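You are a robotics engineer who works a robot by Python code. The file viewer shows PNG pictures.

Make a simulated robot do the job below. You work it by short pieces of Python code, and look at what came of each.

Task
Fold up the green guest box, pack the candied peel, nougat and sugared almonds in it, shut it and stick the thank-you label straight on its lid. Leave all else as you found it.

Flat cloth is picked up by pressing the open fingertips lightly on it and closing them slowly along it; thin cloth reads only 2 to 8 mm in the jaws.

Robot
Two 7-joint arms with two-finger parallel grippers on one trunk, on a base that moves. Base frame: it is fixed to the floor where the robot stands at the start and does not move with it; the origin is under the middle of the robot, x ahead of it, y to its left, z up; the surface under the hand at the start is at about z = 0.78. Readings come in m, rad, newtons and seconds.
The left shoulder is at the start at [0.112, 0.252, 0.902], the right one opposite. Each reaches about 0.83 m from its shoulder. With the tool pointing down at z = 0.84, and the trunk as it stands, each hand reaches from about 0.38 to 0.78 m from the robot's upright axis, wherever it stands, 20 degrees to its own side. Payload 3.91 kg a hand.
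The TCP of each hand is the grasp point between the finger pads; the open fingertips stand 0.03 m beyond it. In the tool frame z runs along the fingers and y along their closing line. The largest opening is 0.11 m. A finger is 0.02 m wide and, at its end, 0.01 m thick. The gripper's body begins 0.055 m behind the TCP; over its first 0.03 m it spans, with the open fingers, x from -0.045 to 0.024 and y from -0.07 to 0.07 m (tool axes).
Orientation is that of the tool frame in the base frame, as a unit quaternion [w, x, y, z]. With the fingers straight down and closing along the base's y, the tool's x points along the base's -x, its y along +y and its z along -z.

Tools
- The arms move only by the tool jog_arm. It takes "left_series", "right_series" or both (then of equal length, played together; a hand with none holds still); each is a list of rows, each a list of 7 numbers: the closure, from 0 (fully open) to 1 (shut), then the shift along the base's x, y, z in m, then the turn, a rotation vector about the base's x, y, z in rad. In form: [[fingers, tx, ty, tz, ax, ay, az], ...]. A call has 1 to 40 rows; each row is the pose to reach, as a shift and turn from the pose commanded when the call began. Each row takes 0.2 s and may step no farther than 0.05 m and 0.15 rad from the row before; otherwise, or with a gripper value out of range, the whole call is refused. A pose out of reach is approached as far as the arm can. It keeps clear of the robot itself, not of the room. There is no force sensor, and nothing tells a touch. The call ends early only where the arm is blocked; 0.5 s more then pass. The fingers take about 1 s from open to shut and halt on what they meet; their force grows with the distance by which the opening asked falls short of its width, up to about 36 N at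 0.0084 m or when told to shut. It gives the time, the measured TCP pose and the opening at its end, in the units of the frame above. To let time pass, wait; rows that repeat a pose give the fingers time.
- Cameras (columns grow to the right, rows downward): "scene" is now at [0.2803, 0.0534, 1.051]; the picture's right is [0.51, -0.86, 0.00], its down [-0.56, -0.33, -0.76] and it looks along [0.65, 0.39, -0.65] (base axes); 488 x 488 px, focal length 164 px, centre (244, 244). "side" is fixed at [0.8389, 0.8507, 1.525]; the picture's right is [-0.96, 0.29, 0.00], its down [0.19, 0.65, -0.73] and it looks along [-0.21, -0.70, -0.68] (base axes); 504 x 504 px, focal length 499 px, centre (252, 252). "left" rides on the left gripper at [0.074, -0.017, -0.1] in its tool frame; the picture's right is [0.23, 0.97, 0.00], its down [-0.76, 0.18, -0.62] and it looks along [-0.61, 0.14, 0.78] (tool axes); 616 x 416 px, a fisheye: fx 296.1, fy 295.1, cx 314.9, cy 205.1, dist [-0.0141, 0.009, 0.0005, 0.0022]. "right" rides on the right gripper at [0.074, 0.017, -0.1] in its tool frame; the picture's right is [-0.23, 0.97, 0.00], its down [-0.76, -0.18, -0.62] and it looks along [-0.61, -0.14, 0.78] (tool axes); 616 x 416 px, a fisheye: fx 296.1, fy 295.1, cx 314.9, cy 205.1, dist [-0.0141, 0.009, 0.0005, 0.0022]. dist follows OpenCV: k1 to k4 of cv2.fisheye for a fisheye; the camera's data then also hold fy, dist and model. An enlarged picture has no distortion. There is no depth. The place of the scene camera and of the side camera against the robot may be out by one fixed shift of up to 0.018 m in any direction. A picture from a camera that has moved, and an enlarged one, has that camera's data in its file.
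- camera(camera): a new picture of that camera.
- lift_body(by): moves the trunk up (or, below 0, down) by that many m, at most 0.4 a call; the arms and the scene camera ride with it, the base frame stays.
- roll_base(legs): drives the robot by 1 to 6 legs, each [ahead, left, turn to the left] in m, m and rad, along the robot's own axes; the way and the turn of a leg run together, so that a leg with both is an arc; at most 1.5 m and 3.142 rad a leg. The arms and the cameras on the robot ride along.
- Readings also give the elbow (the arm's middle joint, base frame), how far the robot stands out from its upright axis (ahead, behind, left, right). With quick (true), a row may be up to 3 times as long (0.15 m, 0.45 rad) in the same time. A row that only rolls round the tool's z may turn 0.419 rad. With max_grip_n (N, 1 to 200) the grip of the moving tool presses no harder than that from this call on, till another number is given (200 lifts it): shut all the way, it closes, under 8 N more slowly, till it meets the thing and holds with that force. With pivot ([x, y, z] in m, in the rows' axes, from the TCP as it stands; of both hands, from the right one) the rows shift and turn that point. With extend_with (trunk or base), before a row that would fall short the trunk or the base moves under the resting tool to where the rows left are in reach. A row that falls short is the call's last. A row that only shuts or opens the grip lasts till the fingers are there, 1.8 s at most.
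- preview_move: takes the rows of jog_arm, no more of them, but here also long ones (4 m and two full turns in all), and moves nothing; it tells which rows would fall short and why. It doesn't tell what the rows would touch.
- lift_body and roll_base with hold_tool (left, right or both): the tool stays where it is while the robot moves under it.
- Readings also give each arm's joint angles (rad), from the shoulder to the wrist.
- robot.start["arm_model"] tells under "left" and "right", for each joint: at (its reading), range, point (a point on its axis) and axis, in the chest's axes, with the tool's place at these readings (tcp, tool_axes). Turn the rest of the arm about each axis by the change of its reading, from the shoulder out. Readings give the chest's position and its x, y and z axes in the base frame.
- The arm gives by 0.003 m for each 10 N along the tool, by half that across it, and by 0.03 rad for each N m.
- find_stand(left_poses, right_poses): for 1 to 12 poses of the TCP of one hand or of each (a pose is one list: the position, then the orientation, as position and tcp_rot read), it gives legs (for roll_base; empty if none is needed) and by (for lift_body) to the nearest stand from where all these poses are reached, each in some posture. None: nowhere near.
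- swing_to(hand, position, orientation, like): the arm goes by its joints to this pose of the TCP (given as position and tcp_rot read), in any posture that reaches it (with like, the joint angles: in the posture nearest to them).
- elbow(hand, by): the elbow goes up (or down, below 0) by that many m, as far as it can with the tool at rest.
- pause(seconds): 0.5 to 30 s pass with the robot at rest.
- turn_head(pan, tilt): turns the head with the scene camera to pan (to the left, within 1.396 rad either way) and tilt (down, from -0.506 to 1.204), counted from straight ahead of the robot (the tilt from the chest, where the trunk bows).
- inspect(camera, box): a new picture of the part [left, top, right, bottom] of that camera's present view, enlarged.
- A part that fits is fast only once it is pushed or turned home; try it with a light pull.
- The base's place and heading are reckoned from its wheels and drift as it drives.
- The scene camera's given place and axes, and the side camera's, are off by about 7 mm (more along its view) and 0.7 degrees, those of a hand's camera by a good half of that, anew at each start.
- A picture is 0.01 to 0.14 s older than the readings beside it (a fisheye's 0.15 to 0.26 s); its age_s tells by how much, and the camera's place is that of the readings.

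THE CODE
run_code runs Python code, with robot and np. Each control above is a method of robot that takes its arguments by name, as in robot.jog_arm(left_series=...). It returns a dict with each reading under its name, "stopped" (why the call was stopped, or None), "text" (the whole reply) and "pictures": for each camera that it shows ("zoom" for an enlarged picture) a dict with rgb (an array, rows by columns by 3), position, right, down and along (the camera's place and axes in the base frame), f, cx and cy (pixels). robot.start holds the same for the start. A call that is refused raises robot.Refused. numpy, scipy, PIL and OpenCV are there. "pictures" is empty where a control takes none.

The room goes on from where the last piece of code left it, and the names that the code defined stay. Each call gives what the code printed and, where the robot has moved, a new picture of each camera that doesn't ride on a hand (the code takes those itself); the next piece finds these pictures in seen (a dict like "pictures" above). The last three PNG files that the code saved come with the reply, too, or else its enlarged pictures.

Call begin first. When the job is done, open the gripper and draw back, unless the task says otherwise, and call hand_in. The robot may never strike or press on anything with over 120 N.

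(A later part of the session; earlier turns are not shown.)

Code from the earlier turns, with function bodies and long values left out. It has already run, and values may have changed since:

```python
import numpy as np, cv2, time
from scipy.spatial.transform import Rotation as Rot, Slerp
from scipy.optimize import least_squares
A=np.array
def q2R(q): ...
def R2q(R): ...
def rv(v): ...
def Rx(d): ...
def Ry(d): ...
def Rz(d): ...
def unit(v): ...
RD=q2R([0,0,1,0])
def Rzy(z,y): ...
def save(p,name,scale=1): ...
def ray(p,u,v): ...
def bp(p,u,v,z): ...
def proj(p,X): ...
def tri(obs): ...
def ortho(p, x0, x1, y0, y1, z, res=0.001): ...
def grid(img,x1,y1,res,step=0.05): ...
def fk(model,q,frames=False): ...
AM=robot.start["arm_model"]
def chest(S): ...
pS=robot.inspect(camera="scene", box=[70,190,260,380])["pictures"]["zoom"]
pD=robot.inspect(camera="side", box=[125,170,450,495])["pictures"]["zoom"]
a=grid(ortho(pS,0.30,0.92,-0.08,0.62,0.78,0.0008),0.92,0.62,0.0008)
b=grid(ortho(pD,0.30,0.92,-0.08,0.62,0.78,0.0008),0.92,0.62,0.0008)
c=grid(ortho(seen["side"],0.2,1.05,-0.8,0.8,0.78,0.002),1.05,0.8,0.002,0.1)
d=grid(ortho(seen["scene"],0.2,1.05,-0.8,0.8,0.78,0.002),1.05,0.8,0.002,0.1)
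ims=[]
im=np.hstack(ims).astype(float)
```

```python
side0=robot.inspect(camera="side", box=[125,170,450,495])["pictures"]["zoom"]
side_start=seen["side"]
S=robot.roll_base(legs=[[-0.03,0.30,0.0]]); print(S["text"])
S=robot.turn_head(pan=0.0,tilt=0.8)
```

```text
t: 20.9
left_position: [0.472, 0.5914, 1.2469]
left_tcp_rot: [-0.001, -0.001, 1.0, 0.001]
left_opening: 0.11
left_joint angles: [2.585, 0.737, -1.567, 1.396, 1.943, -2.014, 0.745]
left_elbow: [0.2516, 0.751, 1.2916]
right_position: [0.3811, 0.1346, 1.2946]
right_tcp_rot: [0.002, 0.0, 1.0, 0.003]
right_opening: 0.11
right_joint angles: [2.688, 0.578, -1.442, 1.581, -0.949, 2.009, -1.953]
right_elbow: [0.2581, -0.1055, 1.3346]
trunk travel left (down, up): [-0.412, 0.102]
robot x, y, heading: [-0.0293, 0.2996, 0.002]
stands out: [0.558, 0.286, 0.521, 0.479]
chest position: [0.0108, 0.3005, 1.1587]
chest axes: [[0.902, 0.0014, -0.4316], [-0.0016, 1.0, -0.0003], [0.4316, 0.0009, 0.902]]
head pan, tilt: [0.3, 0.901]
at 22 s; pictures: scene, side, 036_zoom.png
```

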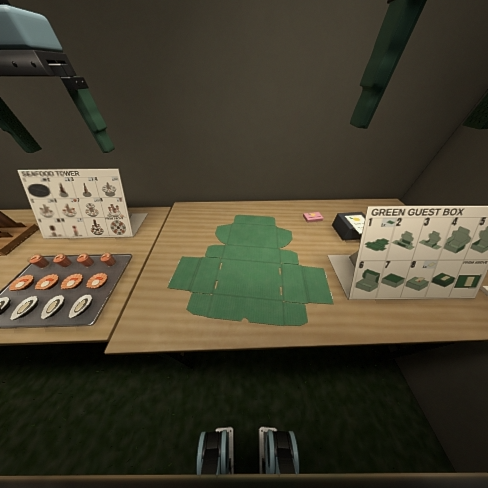

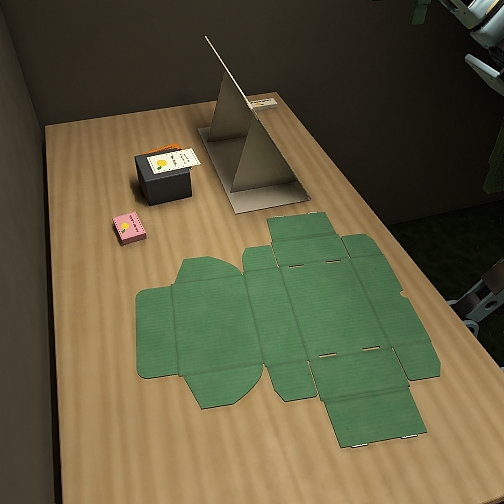

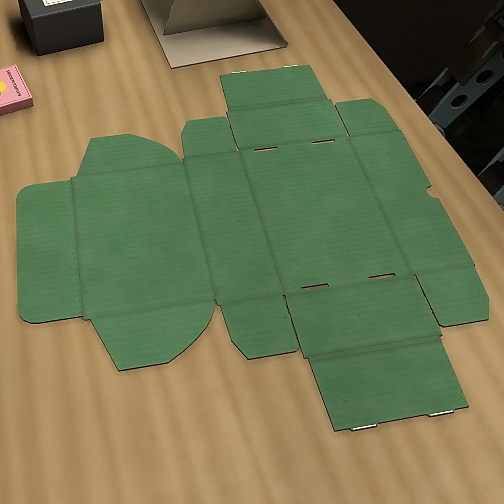

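```python
lib2=r'''
CMD={}; GR={"left":0.0,"right":0.0}; LAST={}
def upd(S,sync=False):
    LAST.update({k:v for k,v in S.items() if k not in("pictures",)})
    if sync:
        for h in ("left","right"): CMD[h]=meas(h)
    return S
def meas(h): return A(LAST[h+"_position"],float),q2R(LAST[h+"_tcp_rot"])
def chestT(): return A(LAST["chest position"]),A(LAST["chest axes"]).T
def ang(R): return float(np.linalg.norm(Rot.from_matrix(R).as_rotvec()))
def extra(S):
    keys=("t:","left_","right_","trunk travel","robot x","stands out","chest ","head pan")
    return [l for l in S["text"].split("\n") if not l.startswith(keys)]
def st():
    for h in ("left","right"):
        P,R=meas(h); print(h[0].upper(),P,"err mm",np.round((P-CMD[h][0])*1000,1),"rot deg",np.round(np.degrees(Rot.from_matrix(R@CMD[h][1].T).as_rotvec()),1),"open",LAST[h+"_opening"],"q",np.round(LAST[h+"_joint angles"],2))
def interp(a,b,n):
    d=Rot.from_matrix(b[1]@a[1].T).as_rotvec()
    return [(a[0]+(b[0]-a[0])*i/n, rv(d*i/n)@a[1], b[2]) for i in range(1,n+1)]
def fill(h,w,prev):
    P=prev[0] if w[0] is None else A(w[0],float)
    R=prev[1] if len(w)<2 or w[1] is None else w[1]
    g=prev[2] if len(w)<3 or w[2] is None else w[2]
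    return (P,R,g)
def plan(L=None,R=None,ds=0.035,da=0.13):
    W={h:w for h,w in (("left",L),("right",R)) if w is not None}
    n=max(len(w) for w in W.values()); out={h:[] for h in W}
    cur={h:(CMD[h][0],CMD[h][1],GR[h]) for h in W}
    for i in range(n):
        nx={h:(fill(h,W[h][i],cur[h]) if i<len(W[h]) else cur[h]) for h in W}
        k=max(max(int(np.ceil(np.linalg.norm(nx[h][0]-cur[h][0])/ds-1e-6)),int(np.ceil(ang(nx[h][1]@cur[h][1].T)/da-1e-6)),1) for h in W)
        for h in W: out[h]+=interp(cur[h],nx[h],k)
        cur=nx
    return out
def torows(h,seq):
    P0,R0=CMD[h]
    return [[float(g)]+[float(x) for x in P-P0]+[float(x) for x in Rot.from_matrix(R@R0.T).as_rotvec()] for P,R,g in seq]
def go(L=None,R=None,ds=0.035,da=0.13,quiet=False,**kw):
    out=plan(L,R,ds,da); n=len(next(iter(out.values()))); i=0
    while i<n:
        j=min(i+40,n)
        for h in out:
            for k in range(i,j):
                if ang(out[h][k][1]@CMD[h][1].T)>2.6: j=k; break
        S=robot.jog_arm(**{h+"_series":torows(h,out[h][i:j]) for h in out},**kw); upd(S)
        ex=[l for l in extra(S) if "joints allow" not in l]
        bad=S["stopped"] or any(("out of reach" in l) or ("cut short" in l) or ("blocked" in l) for l in ex)
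        if ex or S["stopped"]: print("!!",S["stopped"],ex)
        if bad:
            for h in out: CMD[h]=meas(h); GR[h]=out[h][j-1][2]
            st(); raise RuntimeError("move fell short")
        for h in out: CMD[h]=out[h][j-1][:2]; GR[h]=out[h][j-1][2]
        i=j
    if not quiet: st()
    return S
def prev(L=None,R=None):
    out=plan(L,R,0.2,0.6)
    t=robot.preview_move(**{h+"_series":torows(h,out[h][:40]) for h in out})["text"]; print(t); return t
def ikerr(h,q,P,R,C):
    p,r=fk(AM[h],q); return np.r_[(C[0]+C[1]@p-P),0.2*Rot.from_matrix(C[1]@r@R.T).as_rotvec()]
def ik(h,P,R,q0=None,C=None,mg=0.03,w=0.003):
    C=C or chestT(); lim=A(AM[h]["range"]); lo=lim[:,0]+mg; hi=lim[:,1]-mg
    q0=np.clip(A(LAST[h+"_joint angles"] if q0 is None else q0,float),lo+1e-4,hi-1e-4)
    s=least_squares(lambda q:np.r_[ikerr(h,q,A(P),R,C),w*(q-q0)],q0,bounds=(lo,hi),max_nfev=60)
    return s.x,float(np.linalg.norm(ikerr(h,s.x,A(P),R,C)))
def armpts(h,q,C=None):
    C=C or chestT(); p,r,pts,ax=fk(AM[h],q,True); return C[0]+pts@C[1].T
def margin(h,q):
    lim=A(AM[h]["range"]); return float(np.min(np.minimum(q-lim[:,0],lim[:,1]-q)))
def iks(h,P,R,n=12,C=None,seed=0):
    rng=np.random.default_rng(seed); lim=A(AM[h]["range"]); res=[]
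    for i in range(n):
        q0=rng.uniform(lim[:,0],lim[:,1])*0.7+0.3*lim.mean(1) if i else None
        q,e=ik(h,P,R,q0,C,w=0.0005)
        if e<0.003: res.append(q)
    return sorted(res,key=lambda q:-margin(h,q))
def cam(c): return robot.camera(camera=c)["pictures"][c]
def zoom(c,box): return robot.inspect(camera=c,box=[int(x) for x in box])["pictures"]["zoom"]
def bright(a,g=0.75): return (255*(np.asarray(a["rgb"] if isinstance(a,dict) else a)/255.)**g).astype(np.uint8)
def tile(ims,name,h=504,cols=None,g=0.8):
    L=[bright(i,g) for i in ims]; L=[cv2.resize(i,(int(i.shape[1]*h/i.shape[0]),h),interpolation=cv2.INTER_CUBIC) for i in L]
    cols=cols or len(L); rows=[np.hstack(L[i:i+cols]) for i in range(0,len(L),cols)]
    W=max(r.shape[1] for r in rows); save(np.vstack([np.pad(r,((0,0),(0,W-r.shape[1]),(0,0))) for r in rows]),name)
'''
open("lib2.py","w").write(lib2); exec(lib2)
upd(robot.pause(seconds=0.5),True); st()
t0=time.time()
for h,y in (("left",0.45),("left",0.3),("right",0.3),("right",0.1)):
    for x in (0.35,0.5,0.65,0.8):
        q,e=ik(h,[x,y,0.81],RD); print(h,x,y,round(e,4),np.round(q,2),armpts(h,q)[3])
print(time.time()-t0)
```

```text
L [0.4721 0.5912 1.2469] err mm [0. 0. 0.] rot deg [0. 0. 0.] open 0.11 q [ 2.58  0.74 -1.57  1.4   1.94 -2.01  0.74]
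R [0.3813 0.1344 1.2945] err mm [0. 0. 0.] rot deg [0. 0. 0.] open 0.11 q [ 2.69  0.58 -1.44  1.58 -0.95  2.01 -1.95]
left 0.35 0.45 0.0001 [ 1.8   0.69 -1.82  2.11  1.22 -1.33  1.48] [0.2952 0.7423 1.0828]
left 0.5 0.45 0.0001 [ 1.87  0.5  -1.82  1.52  1.45 -1.25  1.05] [0.3299 0.6878 1.0992]
left 0.65 0.45 0.0034 [ 1.8  -0.05 -1.78  0.23  1.71 -1.31  0.28] [0.3506 0.5057 1.0735]
left 0.8 0.45 0.1126 [ 1.79 -0.04 -1.59  0.19  1.49 -1.    0.25] [0.3518 0.5097 1.0762]
left 0.35 0.3 0.0001 [ 1.79  0.23 -1.79  1.84  1.28 -1.38  1.66] [0.3488 0.6012 1.0678]
left 0.5 0.3 0.0001 [ 1.86  0.1  -1.81  1.24  1.5  -1.28  1.17] [0.3575 0.5584 1.0908]
left 0.65 0.3 0.0327 [ 1.79 -0.29 -1.81  0.19  1.69 -1.22  0.49] [0.3305 0.4305 1.0745]
left 0.8 0.3 0.1383 [ 1.79 -0.22 -1.7   0.19  1.55 -0.93  0.44] [0.3385 0.4512 1.0762]
right 0.35 0.3 0.0001 [ 1.86  0.22 -1.87  1.85 -1.82  1.3  -1.46] [0.355  0.0046 1.0891]
right 0.5 0.3 0.0001 [ 1.9   0.1  -1.88  1.25 -1.58  1.23 -1.97] [0.3602 0.0448 1.103 ]
right 0.65 0.3 0.0321 [ 1.8  -0.28 -1.84  0.19 -1.42  1.22 -2.65] [0.3314 0.1698 1.0745]
right 0.8 0.3 0.1376 [ 1.8  -0.22 -1.75  0.19 -1.54  0.92 -2.7 ] [0.3392 0.1493 1.0762]
right 0.35 0.1 0.0001 [ 1.87  0.83 -1.92  2.15 -1.91  1.26 -1.75] [ 0.2702 -0.1789  1.1051]
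right 0.5 0.1 0.0001 [ 1.92  0.62 -1.89  1.56 -1.65  1.2  -2.16] [ 0.3156 -0.1201  1.1132]
right 0.65 0.1 0.0007 [ 1.83  0.1  -1.83  0.39 -1.38  1.29 -2.85] [0.356  0.0444 1.0796]
right 0.8 0.1 0.1082 [ 1.81  0.02 -1.78  0.19 -1.44  0.99 -2.96] [0.3546 0.0699 1.0762]
3.535416841506958
at 23 s; pictures: scene, side
```

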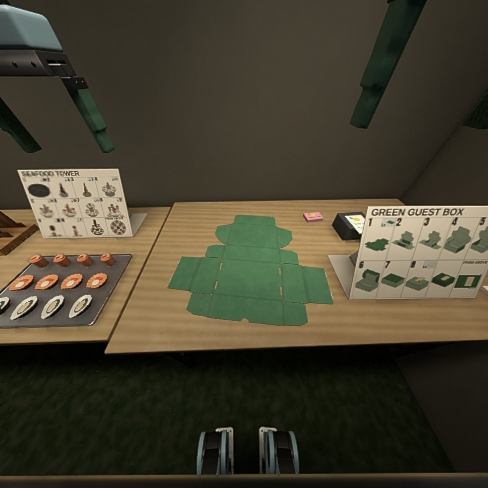

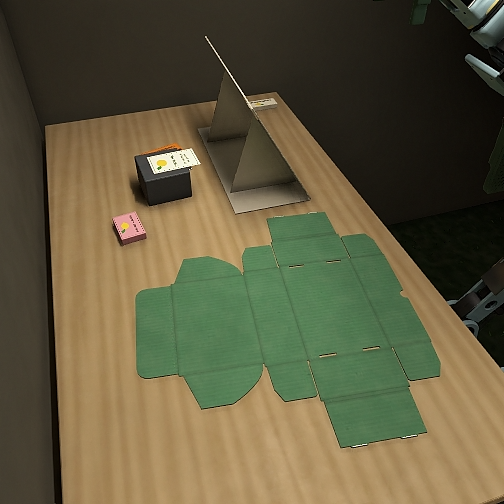

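```python
VIEWS=[]
def grab(h,box=(110,0,510,270)):
    S=robot.pause(seconds=0.5); upd(S)
    p=zoom(h,box); P,R=meas(h); VIEWS.append(dict(cam=h,p=p,P=P,R=R)); return p
go(L=[([0.48,0.52,1.10],RD)],R=[([0.40,0.05,1.22],RD)])
ims=[]
for P,R in [([0.48,0.40,1.08],RD),([0.50,0.42,1.00],Rz(-35)@RD),([0.45,0.35,1.02],Rz(30)@RD),([0.50,0.42,1.02],Ry(-20)@RD),([0.42,0.50,1.0],Rz(-70)@RD),([0.55,0.32,1.05],Ry(10)@RD)]:
    go(L=[(P,R)],quiet=True); ims.append(grab("left"))
st()
print(ims[0]["rgb"].shape,{k:v for k,v in ims[0].items() if k!="rgb"})
tile(ims,"a.png",h=400,cols=3)
```

```text
L [0.4803 0.5191 1.0974] err mm [ 0.3 -0.9 -2.6] rot deg [0.2 0.1 0.1] open 0.11 q [ 2.41  0.72 -1.71  1.67  1.88 -1.67  0.95]
R [0.3998 0.05   1.2177] err mm [-0.2  0.  -2.3] rot deg [-0.  -0.2  0.1] open 0.11 q [ 2.56  0.84 -1.48  1.77 -1.09  1.96 -2.09]
L [0.5499 0.32   1.0477] err mm [-0.1  0.  -2.3] rot deg [-0.  -0.1 -0.1] open 0.11 q [ 2.25  0.   -1.8   0.85  2.03 -1.68  0.82]
R [0.3999 0.0501 1.2203] err mm [-0.1  0.1  0.3] rot deg [-0.  -0.2  0.1] open 0.11 q [ 2.55  0.84 -1.48  1.78 -1.09  1.96 -2.09]
(616, 616, 3) {'position': array([0.4069, 0.3815, 1.1765]), 'right': array([-0.2283,  0.9736,  0.0019]), 'down': array([0.7627, 0.1776, 0.6218]), 'along': array([ 0.6051,  0.1435, -0.7831]), 'f': 301.3, 'cx': 319.2, 'cy': 427.4, 'age_s': 0.183}
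at 38 s; pictures: scene, side, a.png
```

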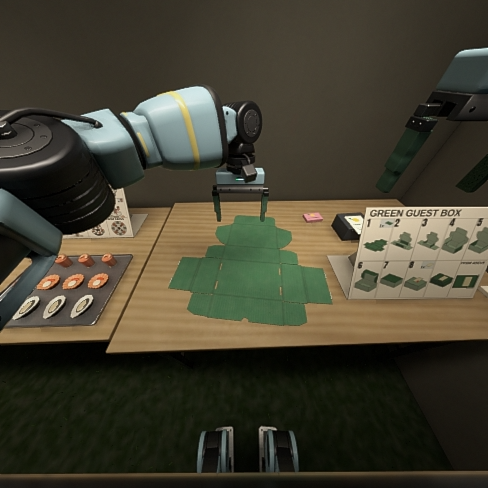

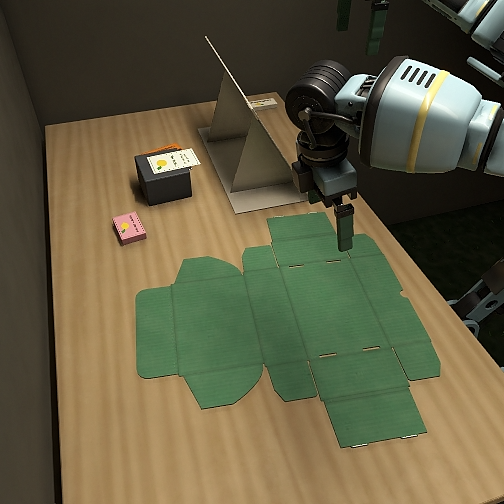

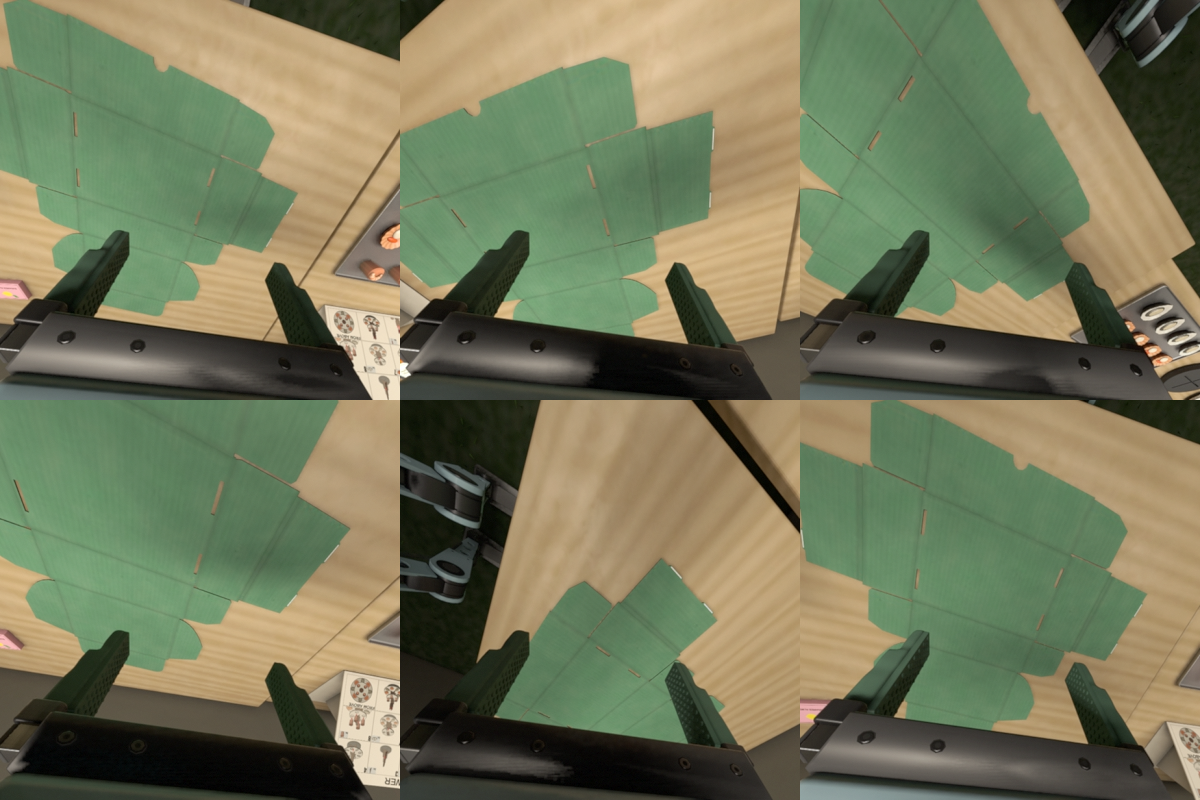

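```python
print(LAST["chest position"])
go(L=[([0.45,0.62,1.10],RD)])
ims=[]
go(R=[([0.45,0.18,1.15],RD)])
for P,R in [([0.48,0.20,1.08],RD),([0.50,0.18,1.02],Rz(35)@RD),([0.45,0.25,1.02],Rz(-30)@RD),([0.50,0.18,1.02],Ry(-20)@RD),([0.45,0.16,1.02],Rz(50)@RD),([0.55,0.28,1.05],Ry(10)@RD)]:
    go(R=[(P,R)],quiet=True); ims.append(grab("right"))
st(); print(LAST["chest position"])
tile(ims,"a.png",h=400,cols=3)
go(R=[([0.42,0.06,1.15],RD)])
pS=zoom("scene",[160,180,340,360]); pD=zoom("side",[125,170,450,495])
```

```text
[0.0088, 0.3013, 1.1632]
L [0.4497 0.6187 1.0973] err mm [-0.3 -1.3 -2.7] rot deg [-0.1 -0.2 -0.2] open 0.11 q [ 2.53  0.98 -1.86  1.79  1.88 -1.66  0.78]
R [0.3997 0.0503 1.2205] err mm [-0.3  0.3  0.5] rot deg [-0.  -0.2  0.1] open 0.11 q [ 2.55  0.84 -1.48  1.78 -1.09  1.96 -2.09]
L [0.4501 0.6183 1.0971] err mm [ 0.1 -1.7 -2.9] rot deg [ 0.  -0.1 -0.1] open 0.11 q [ 2.52  0.98 -1.86  1.79  1.88 -1.65  0.78]
R [0.4509 0.1791 1.1489] err mm [ 0.9 -0.9 -1.1] rot deg [-0.1 -0.1  0.1] open 0.11 q [ 2.44  0.5  -1.6   1.64 -1.18  1.72 -1.98]
L [0.4491 0.6182 1.095 ] err mm [-0.9 -1.8 -5. ] rot deg [ 0.  -0.  -0.1] open 0.11 q [ 2.52  0.98 -1.87  1.79  1.88 -1.64  0.78]
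R [0.5505 0.2795 1.0502] err mm [ 0.5 -0.5  0.2] rot deg [ 0.4 -0.   0.2] open 0.11 q [ 2.22  0.01 -1.76  0.86 -1.15  1.7  -2.31]
[0.0074, 0.3007, 1.1663]
L [0.4489 0.6181 1.095 ] err mm [-1.1 -1.9 -5. ] rot deg [ 0.  -0.  -0.1] open 0.11 q [ 2.55  0.97 -1.89  1.79  1.89 -1.64  0.77]
R [0.4198 0.06   1.1516] err mm [-0.2  0.   1.6] rot deg [0.3 0.1 0.1] open 0.11 q [ 2.56  0.85 -1.72  1.85 -1.14  1.73 -2.14]
at 56 s; pictures: scene, side, a.png
```

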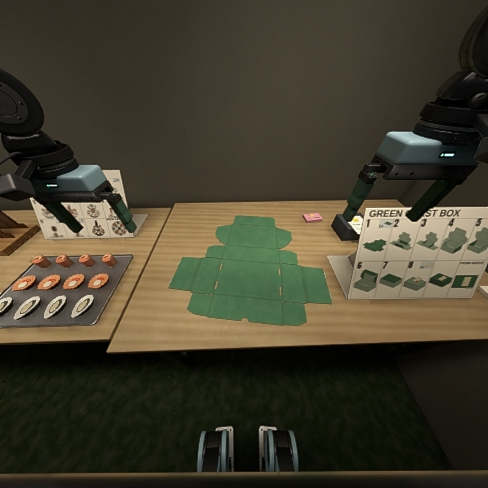

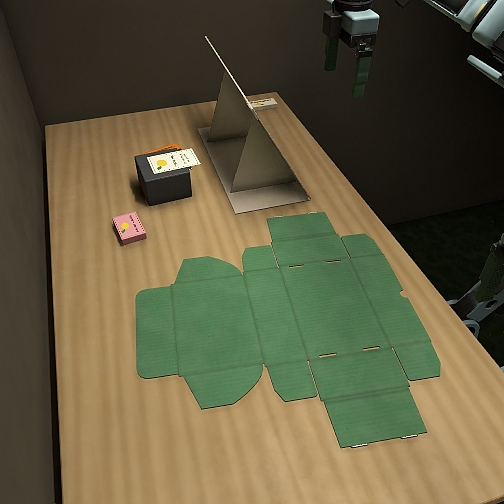

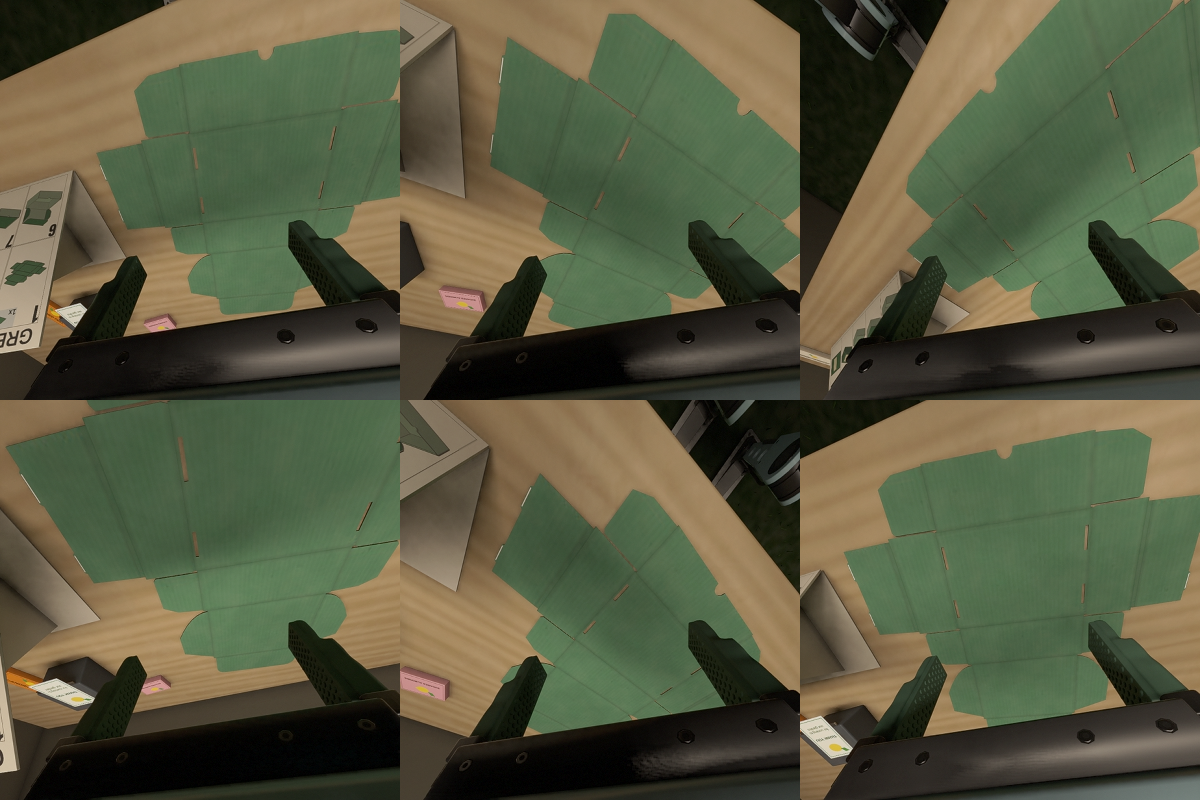

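```python
X0,X1,Y0,Y1,RES=0.28,0.95,-0.08,0.64,0.0005
def gm(im):
    im=im.astype(np.float32)+1; return np.clip(((im[...,1]-im[...,0])/(im[...,1]+im[...,0])+0.12)/0.28,0,1)
def orthov(p,z=0.781):
    o=ortho(p,X0,X1,Y0,Y1,z,RES); q=dict(p); q["rgb"]=np.full_like(p["rgb"],255); m=ortho(q,X0,X1,Y0,Y1,z,RES)[...,0]>250
    return o,m
ALL=VIEWS+[dict(cam="scene",p=pS),dict(cam="side",p=pD)]
for v in ALL: v["o"],v["m"]=orthov(v["p"]); v["g"]=cv2.GaussianBlur(gm(v["o"]),(0,0),1.5)
ref=ALL[-1]
pts=cv2.goodFeaturesToTrack(cv2.GaussianBlur(ref["g"],(0,0),2),70,0.01,35,mask=cv2.erode(ref["m"].astype(np.uint8),np.ones((61,61))),blockSize=15)[:,0]
im=ref["o"].copy()
for i,(u,v) in enumerate(pts): cv2.circle(im,(int(u),int(v)),5,(255,0,0),2); cv2.putText(im,str(i),(int(u)+5,int(v)),0,0.8,(255,255,255),2)
save(im,"a.png",0.7)
save(np.vstack([np.hstack([v["o"][::4,::4] for v in ALL[i:i+4]]) for i in (0,4,8)]),"b.png")
```

```text
at 56 s; pictures: a.png, b.png
```

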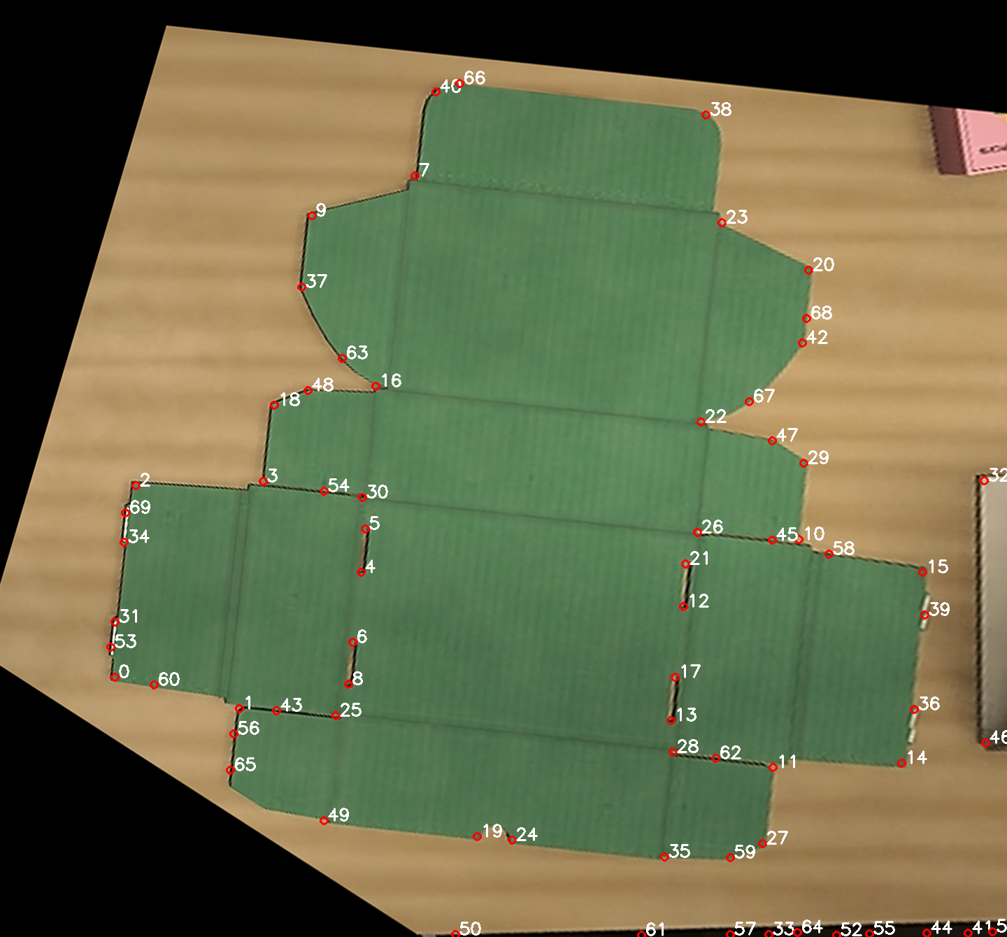

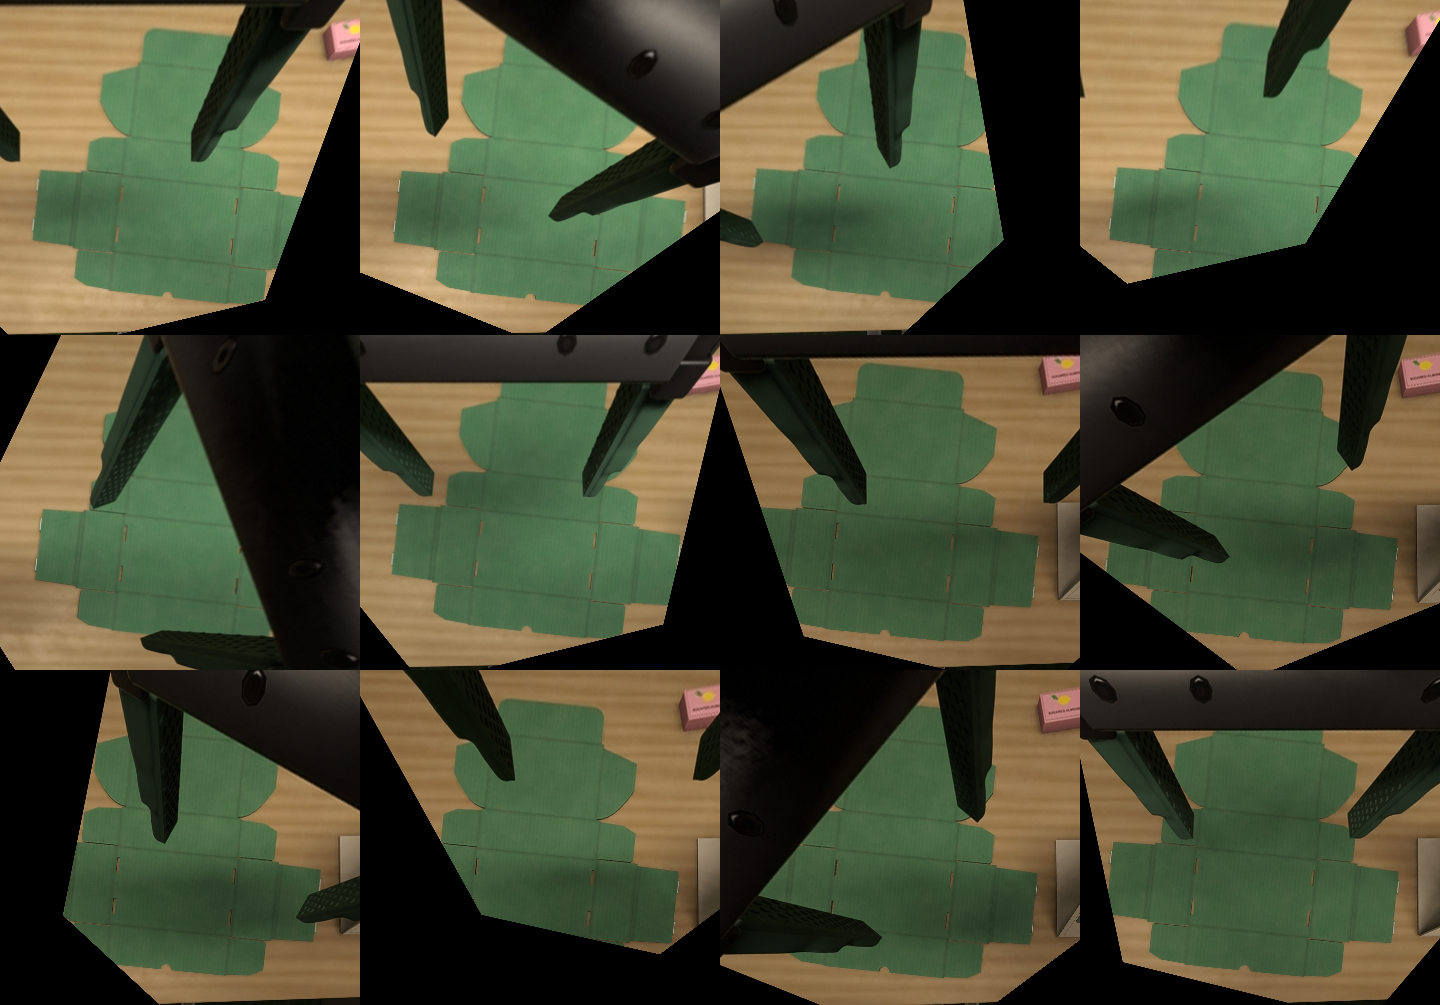

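```python
sel=[0,2,1,3,5,6,8,4,9,37,18,48,16,22,40,38,7,23,20,42,29,10,15,14,11,27,59,19,21,13,25,28,30,26]
PT=pts[sel].round().astype(int).tolist()+[[350,1135]]
OBS=[]
hw=32; sr=55
for vi,v in enumerate(ALL):
    dark=(v["o"].max(-1)<(52 if v["cam"]!="side" else 0))|~v["m"]
    dark=cv2.erode(dark.astype(np.uint8),np.ones((9,9)))
    cand=[]
    for pi,(u,w) in enumerate(PT):
        T=ref["g"][w-hw:w+hw+1,u-hw:u+hw+1]
        y0=max(w-hw-sr,0); x0=max(u-hw-sr,0)
        Wd=v["g"][y0:w+hw+sr+1,x0:u+hw+sr+1]
        c=cv2.matchTemplate(Wd,T,cv2.TM_CCOEFF_NORMED); _,mx,_,(a,b)=cv2.minMaxLoc(c)
        if not(0<a<c.shape[1]-1 and 0<b<c.shape[0]-1): continue
        da=(c[b,a-1]-c[b,a+1])/(2*(c[b,a-1]-2*c[b,a]+c[b,a+1])); db=(c[b-1,a]-c[b+1,a])/(2*(c[b-1,a]-2*c[b,a]+c[b+1,a]))
        uu=x0+a+hw+da; ww=y0+b+hw+db
        if mx<(0.95 if T.std()>0.25 else 0.7) or dark[int(ww)-hw:int(ww)+hw,int(uu)-hw:int(uu)+hw].any(): continue
        cand.append((pi,uu,ww,uu-u,ww-w))
    C_=A(cand); M=np.c_[np.ones(len(C_)),C_[:,1:3]/1000]
    f=least_squares(lambda x:(M@x.reshape(3,2)-C_[:,3:]).ravel(),np.r_[np.median(C_[:,3:],0),0,0,0,0],loss="cauchy",f_scale=2)
    ok=np.linalg.norm(f.fun.reshape(-1,2),axis=1)<7
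    for pi,uu,ww,_,_ in C_[ok]:
        X=A([X1-ww*RES,Y1-uu*RES,0.781]); OBS.append((vi,int(pi),proj(v["p"],X)))
    print(vi,v["cam"],ok.sum(),end="; ")
def corr(p,c):
    q=dict(p); Rc=np.c_[p["right"],p["down"],p["along"]]; q["position"]=A(p["position"])+Rc@c[:3]; Rn=Rc@rv(c[3:6])
    q["right"],q["down"],q["along"]=Rn.T; return q
names=["left","right","scene","side"]; NP=len(PT)
P0=A([[X1-w*RES,Y1-u*RES,0.781] for u,w in PT])
byv={vi:(A([o[1] for o in OBS if o[0]==vi]),A([o[2] for o in OBS if o[0]==vi])) for vi in range(len(ALL))}
def res(x,full=False):
    cs=x[:24].reshape(4,6); Pp=x[24:24+3*NP].reshape(-1,3); r=[]
    for vi,(ids,uv) in byv.items():
        q=corr(ALL[vi]["p"],cs[names.index(ALL[vi]["cam"])]); r.append((proj(q,Pp[ids])-uv).ravel()/0.6)
    if full: return r
    sg=A([[.003]*3+[.006]*3]*2+[[.01]*3+[.012]*3]*2)
    return np.concatenate(r+[(cs/sg).ravel(),(Pp-P0).ravel()/0.05])
s=least_squares(res,np.r_[np.zeros(24),P0.ravel()],loss="soft_l1",x_scale=0.01)
CAL=dict(zip(names,s.x[:24].reshape(4,6))); PB=s.x[24:].reshape(-1,3)
print(); print(CAL); print([round(float(np.sqrt((r**2).mean())*0.6),2) for r in res(s.x,True)])
for i,p in enumerate(PB): print((sel+[-1])[i],p,sum(o[1]==i for o in OBS))
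```

```text
0 left 28; 1 left 22; 2 left 24; 3 left 23; 4 left 14; 5 left 26; 6 right 17; 7 right 8; 8 right 22; 9 right 12; 10 right 5; 11 right 24; 12 scene 35; 13 side 34; 
{'left': array([ 0.0019, -0.0065, -0.0075, -0.0013,  0.0117, -0.0057]), 'right': array([-0.005 ,  0.0002,  0.0017,  0.0073,  0.0024, -0.0008]), 'scene': array([-0.0066, -0.002 ,  0.0006, -0.0151, -0.0029, -0.0017]), 'side': array([ 0.011 ,  0.0097, -0.0129, -0.0047, -0.0036, -0.0066])}
[0.86, 0.44, 0.4, 0.51, 0.44, 0.8, 0.34, 1.07, 0.4, 0.89, 0.65, 0.66, 0.23, 0.23]
0 [0.462  0.5782 0.7828] 7
2 [0.5986 0.5645 0.7827] 8
1 [0.4405 0.4892 0.7827] 10
3 [0.6025 0.4735 0.7821] 8
5 [0.5696 0.4009 0.7821] 12
6 [0.4889 0.4092 0.7822] 11
8 [0.458  0.412  0.7824] 11
4 [0.5386 0.4038 0.7822] 12
9 [0.7925 0.4405 0.7829] 8
37 [0.7418 0.4477 0.7832] 8
18 [0.657  0.4664 0.7828] 7
48 [0.668  0.4422 0.7821] 9
16 [0.6714 0.3934 0.7816] 11
22 [0.6478 0.1629 0.7828] 9
40 [0.8814 0.3529 0.7827] 4
38 [0.8662 0.163  0.7843] 3
7 [0.8214 0.3675 0.7827] 7
23 [0.7898 0.1503 0.7836] 5
20 [0.7562 0.0888 0.7832] 5
42 [0.7045 0.0932 0.7833] 7
29 [0.619  0.0906 0.7822] 6
10 [0.5646 0.0933 0.7818] 7
15 [0.5419 0.0059 0.7832] 7
14 [0.4068 0.0194 0.7829] 5
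11 [0.4024 0.1102 0.7823] 7
27 [0.3488 0.1176 0.7835] 6
59 [0.3382 0.1407 0.7832] 5
19 [0.3512 0.3197 0.7832] 11
21 [0.5471 0.1729 0.7823] 10
13 [0.4339 0.1825 0.7824] 13
25 [0.436  0.4207 0.7819] 12
28 [0.4123 0.1809 0.7825] 12
30 [0.5917 0.4018 0.7818] 14
26 [0.5692 0.1652 0.7821] 10
-1 [0.3794 0.4847 0.7833] 7
at 56 s; pictures: none, as the robot has not moved
```

```python
lib3=r'''
def cam(c): return corr(robot.camera(camera=c)["pictures"][c],CAL[c])
def zoom(c,box): return corr(robot.inspect(camera=c,box=[int(x) for x in box])["pictures"]["zoom"],CAL[c])
def sync(): upd(robot.pause(seconds=0.5),True)
def look(c,X,rad):
    p=robot.camera(camera=c)["pictures"][c]; p=corr(p,CAL[c]); X=A(X,float); u,v=proj(p,X)
    d=X-p["position"]; e1=unit(np.cross(d,p["down"])); e2=unit(np.cross(d,e1))
    uv=proj(p,A([X+rad*e for e in (e1,-e1,e2,-e2)])); r=max(np.abs(uv-[u,v]).max(),20); H,W=p["rgb"].shape[:2]; r=min(r,H/2-1)
    u=np.clip(u,r,W-r); v=np.clip(v,r,H-r)
    return zoom(c,[u-r,v-r,u+r,v+r])
def draw(p,segs,col=(255,0,0),img=None):
    im=np.ascontiguousarray(p["rgb"]).copy() if img is None else img
    for s in segs:
        s=A(s,float)
        for a,b in zip(s[:-1],s[1:]):
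            X=a+np.linspace(0,1,8)[:,None]*(b-a)
            if (((X-p["position"])@p["along"])<0.01).any(): continue
            uv=proj(p,X)
            if np.abs(uv).max()<5000: cv2.polylines(im,[np.round(uv*16).astype(np.int32)],False,col,1,cv2.LINE_AA,4)
    return im
def boxsegs(P,R,lo,hi):
    c=A([[x,y,z] for x in (lo[0],hi[0]) for y in (lo[1],hi[1]) for z in (lo[2],hi[2])])@R.T+P
    return [[c[a],c[b]] for a,b in [(0,1),(2,3),(4,5),(6,7),(0,2),(1,3),(4,6),(5,7),(0,4),(1,5),(2,6),(3,7)]]
def fingsegs(h):
    P,R=meas(h); o=LAST[h+"_opening"]/2
    return boxsegs(P,R,(-.01,o,0.0),(.01,o+.01,.03))+boxsegs(P,R,(-.01,-o-.01,0.0),(.01,-o,.03))
'''
open("lib3.py","w").write(lib3); exec(lib3)
sync()
go(L=[([0.46,0.38,0.98],RD,0.7)]); sync()
ims=[]
P,R=meas("left")
for c in ("scene","side","left"):
    p=look(c,P,0.06); ims.append(draw(p,fingsegs("left")))
for c in ("scene","side"):
    p=look(c,P+[0,0,0.12],0.17); ims.append(draw(p,boxsegs(P,R,(-.045,-.07,-.085),(.024,.07,-.055))))
tile(ims[:3],"a.png",h=560,g=0.55); tile(ims[3:],"b.png",h=700,g=0.6)
```

```text
L [0.4616 0.3814 0.9801] err mm [1.6 1.4 0.1] rot deg [0.1 0.  0. ] open 0.0328 q [ 2.26  0.39 -1.88  1.7   1.79 -1.34  1.24]
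R [0.4196 0.0603 1.1509] err mm [-0.1 -0.2 -0.4] rot deg [ 0.1  0.  -0. ] open 0.11 q [ 2.55  0.85 -1.73  1.85 -1.15  1.72 -2.14]
at 60 s; pictures: scene, side, a.png, b.png
```

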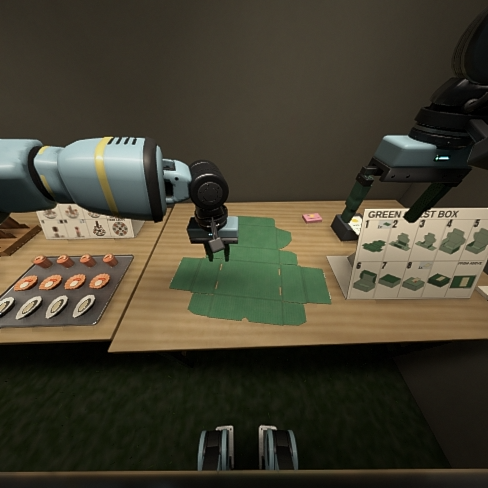

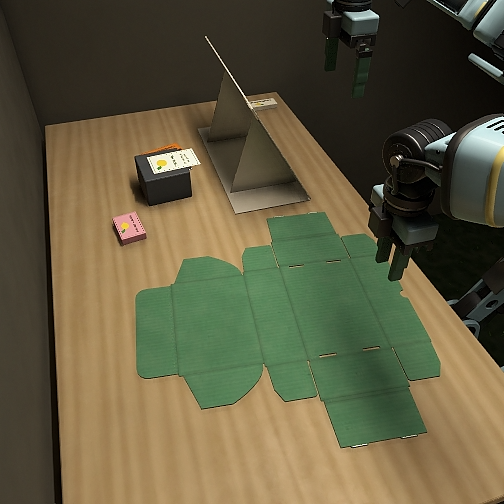

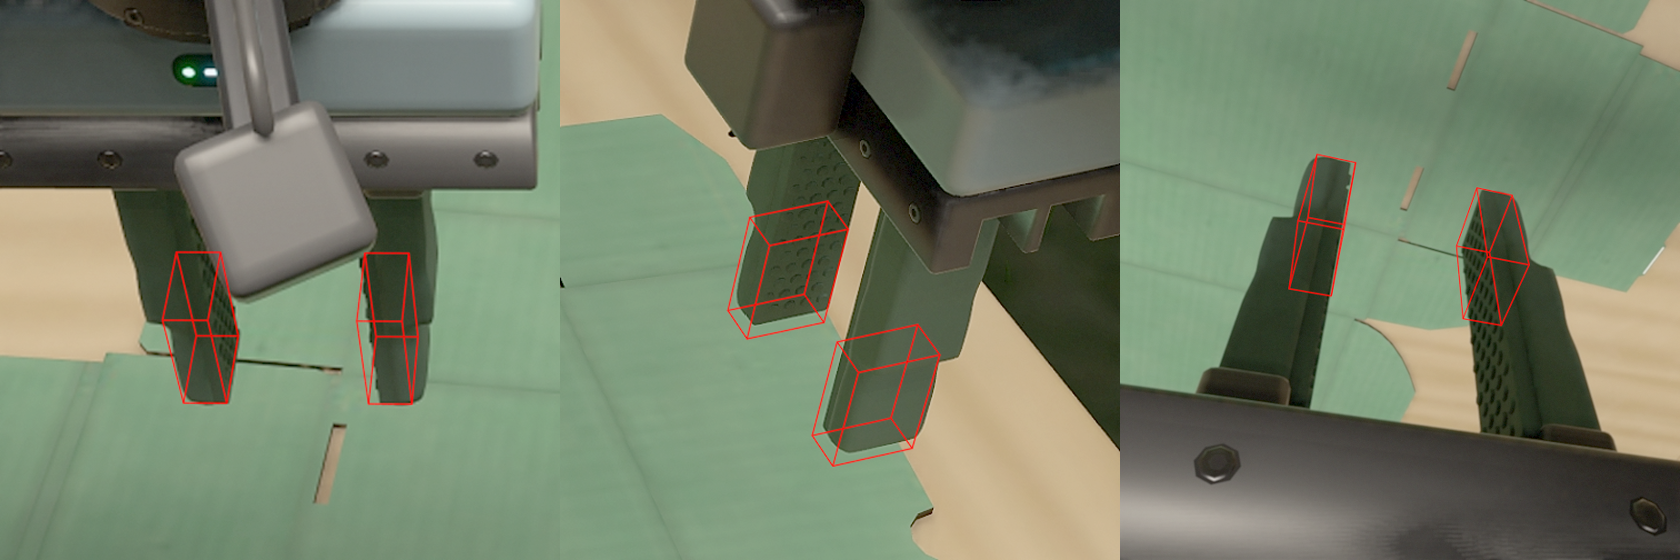

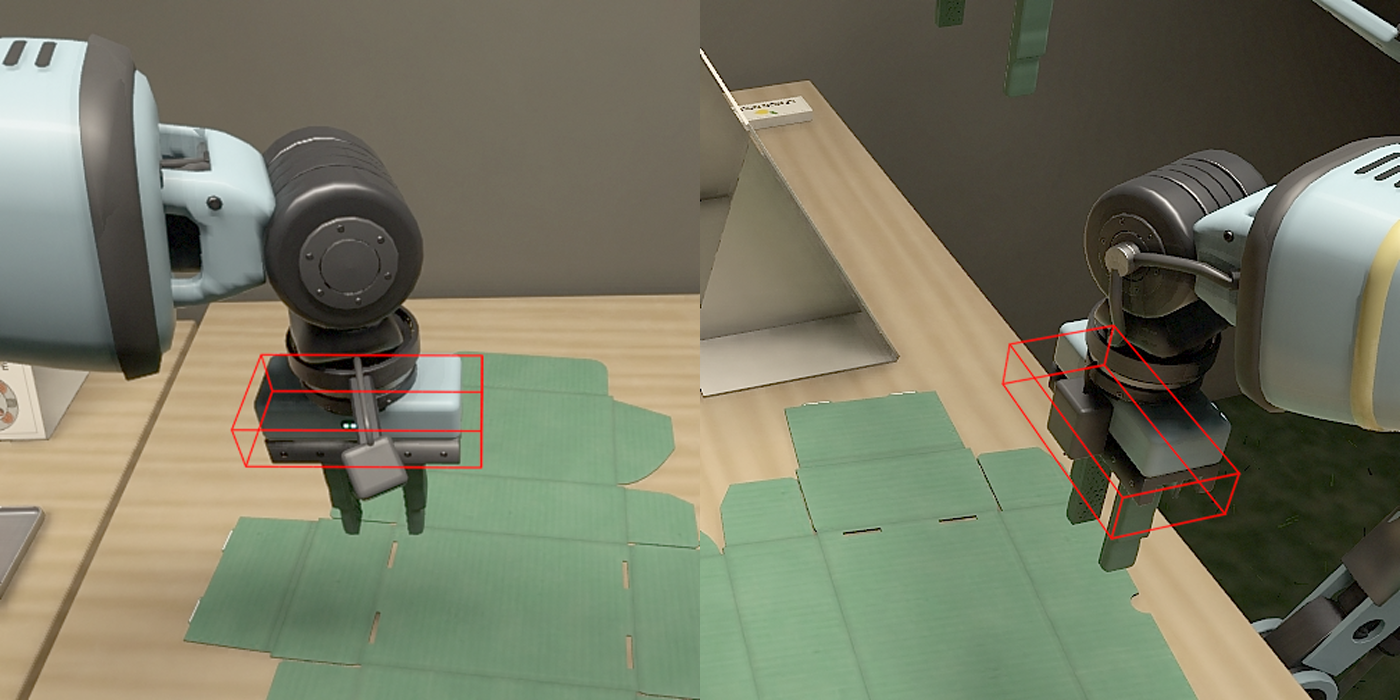

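```python
go(L=[([0.45,0.60,1.08],RD,1.0)],quiet=True)
def orthoB(p,c,th,u0,u1,v0,v1,z,res):
    us=np.arange(u1,u0,-res); vs=np.arange(v1,v0,-res)
    X=np.stack(list(np.meshgrid(us,vs,indexing="ij"))+[np.zeros((len(us),len(vs)))],-1)@Rz(th).T+[c[0],c[1],z]
    uv=proj(p,X).astype(np.float32); return cv2.remap(np.asarray(p["rgb"]).astype(np.uint8),uv[...,0],uv[...,1],cv2.INTER_CUBIC)
sl=[PB[sel.index(i)] for i in (5,8,21,13)]; c0=np.mean(sl,0); d=(sl[0]+sl[1]-sl[2]-sl[3])/2; th0=np.degrees(np.arctan2(-d[0],d[1])); print(c0,th0,np.linalg.norm(d))
p1=look("side",[0.48,0.42,0.782],0.17); p2=look("side",[0.75,0.30,0.782],0.17)
o=orthoB(p1,c0,th0,-0.17,0.18,-0.03,0.31,0.782,0.0004); save(grid(bright(o),0.18,0.31,0.0004,0.02),"a.png")
o=orthoB(p2,c0,th0,0.06,0.40,-0.15,0.22,0.782,0.0004); save(grid(bright(o),0.40,0.22,0.0004,0.02),"b.png")
p3=look("side",[0.53,0.565,0.782],0.06); p4=look("side",[0.52,0.41,0.782],0.06); tile([p3,p4],"c.png",h=700)
```

```text
[0.5022 0.2921 0.7823] -5.814187158255013 0.22992700722825127
at 62 s; pictures: scene, side, a.png, b.png, c.png
```

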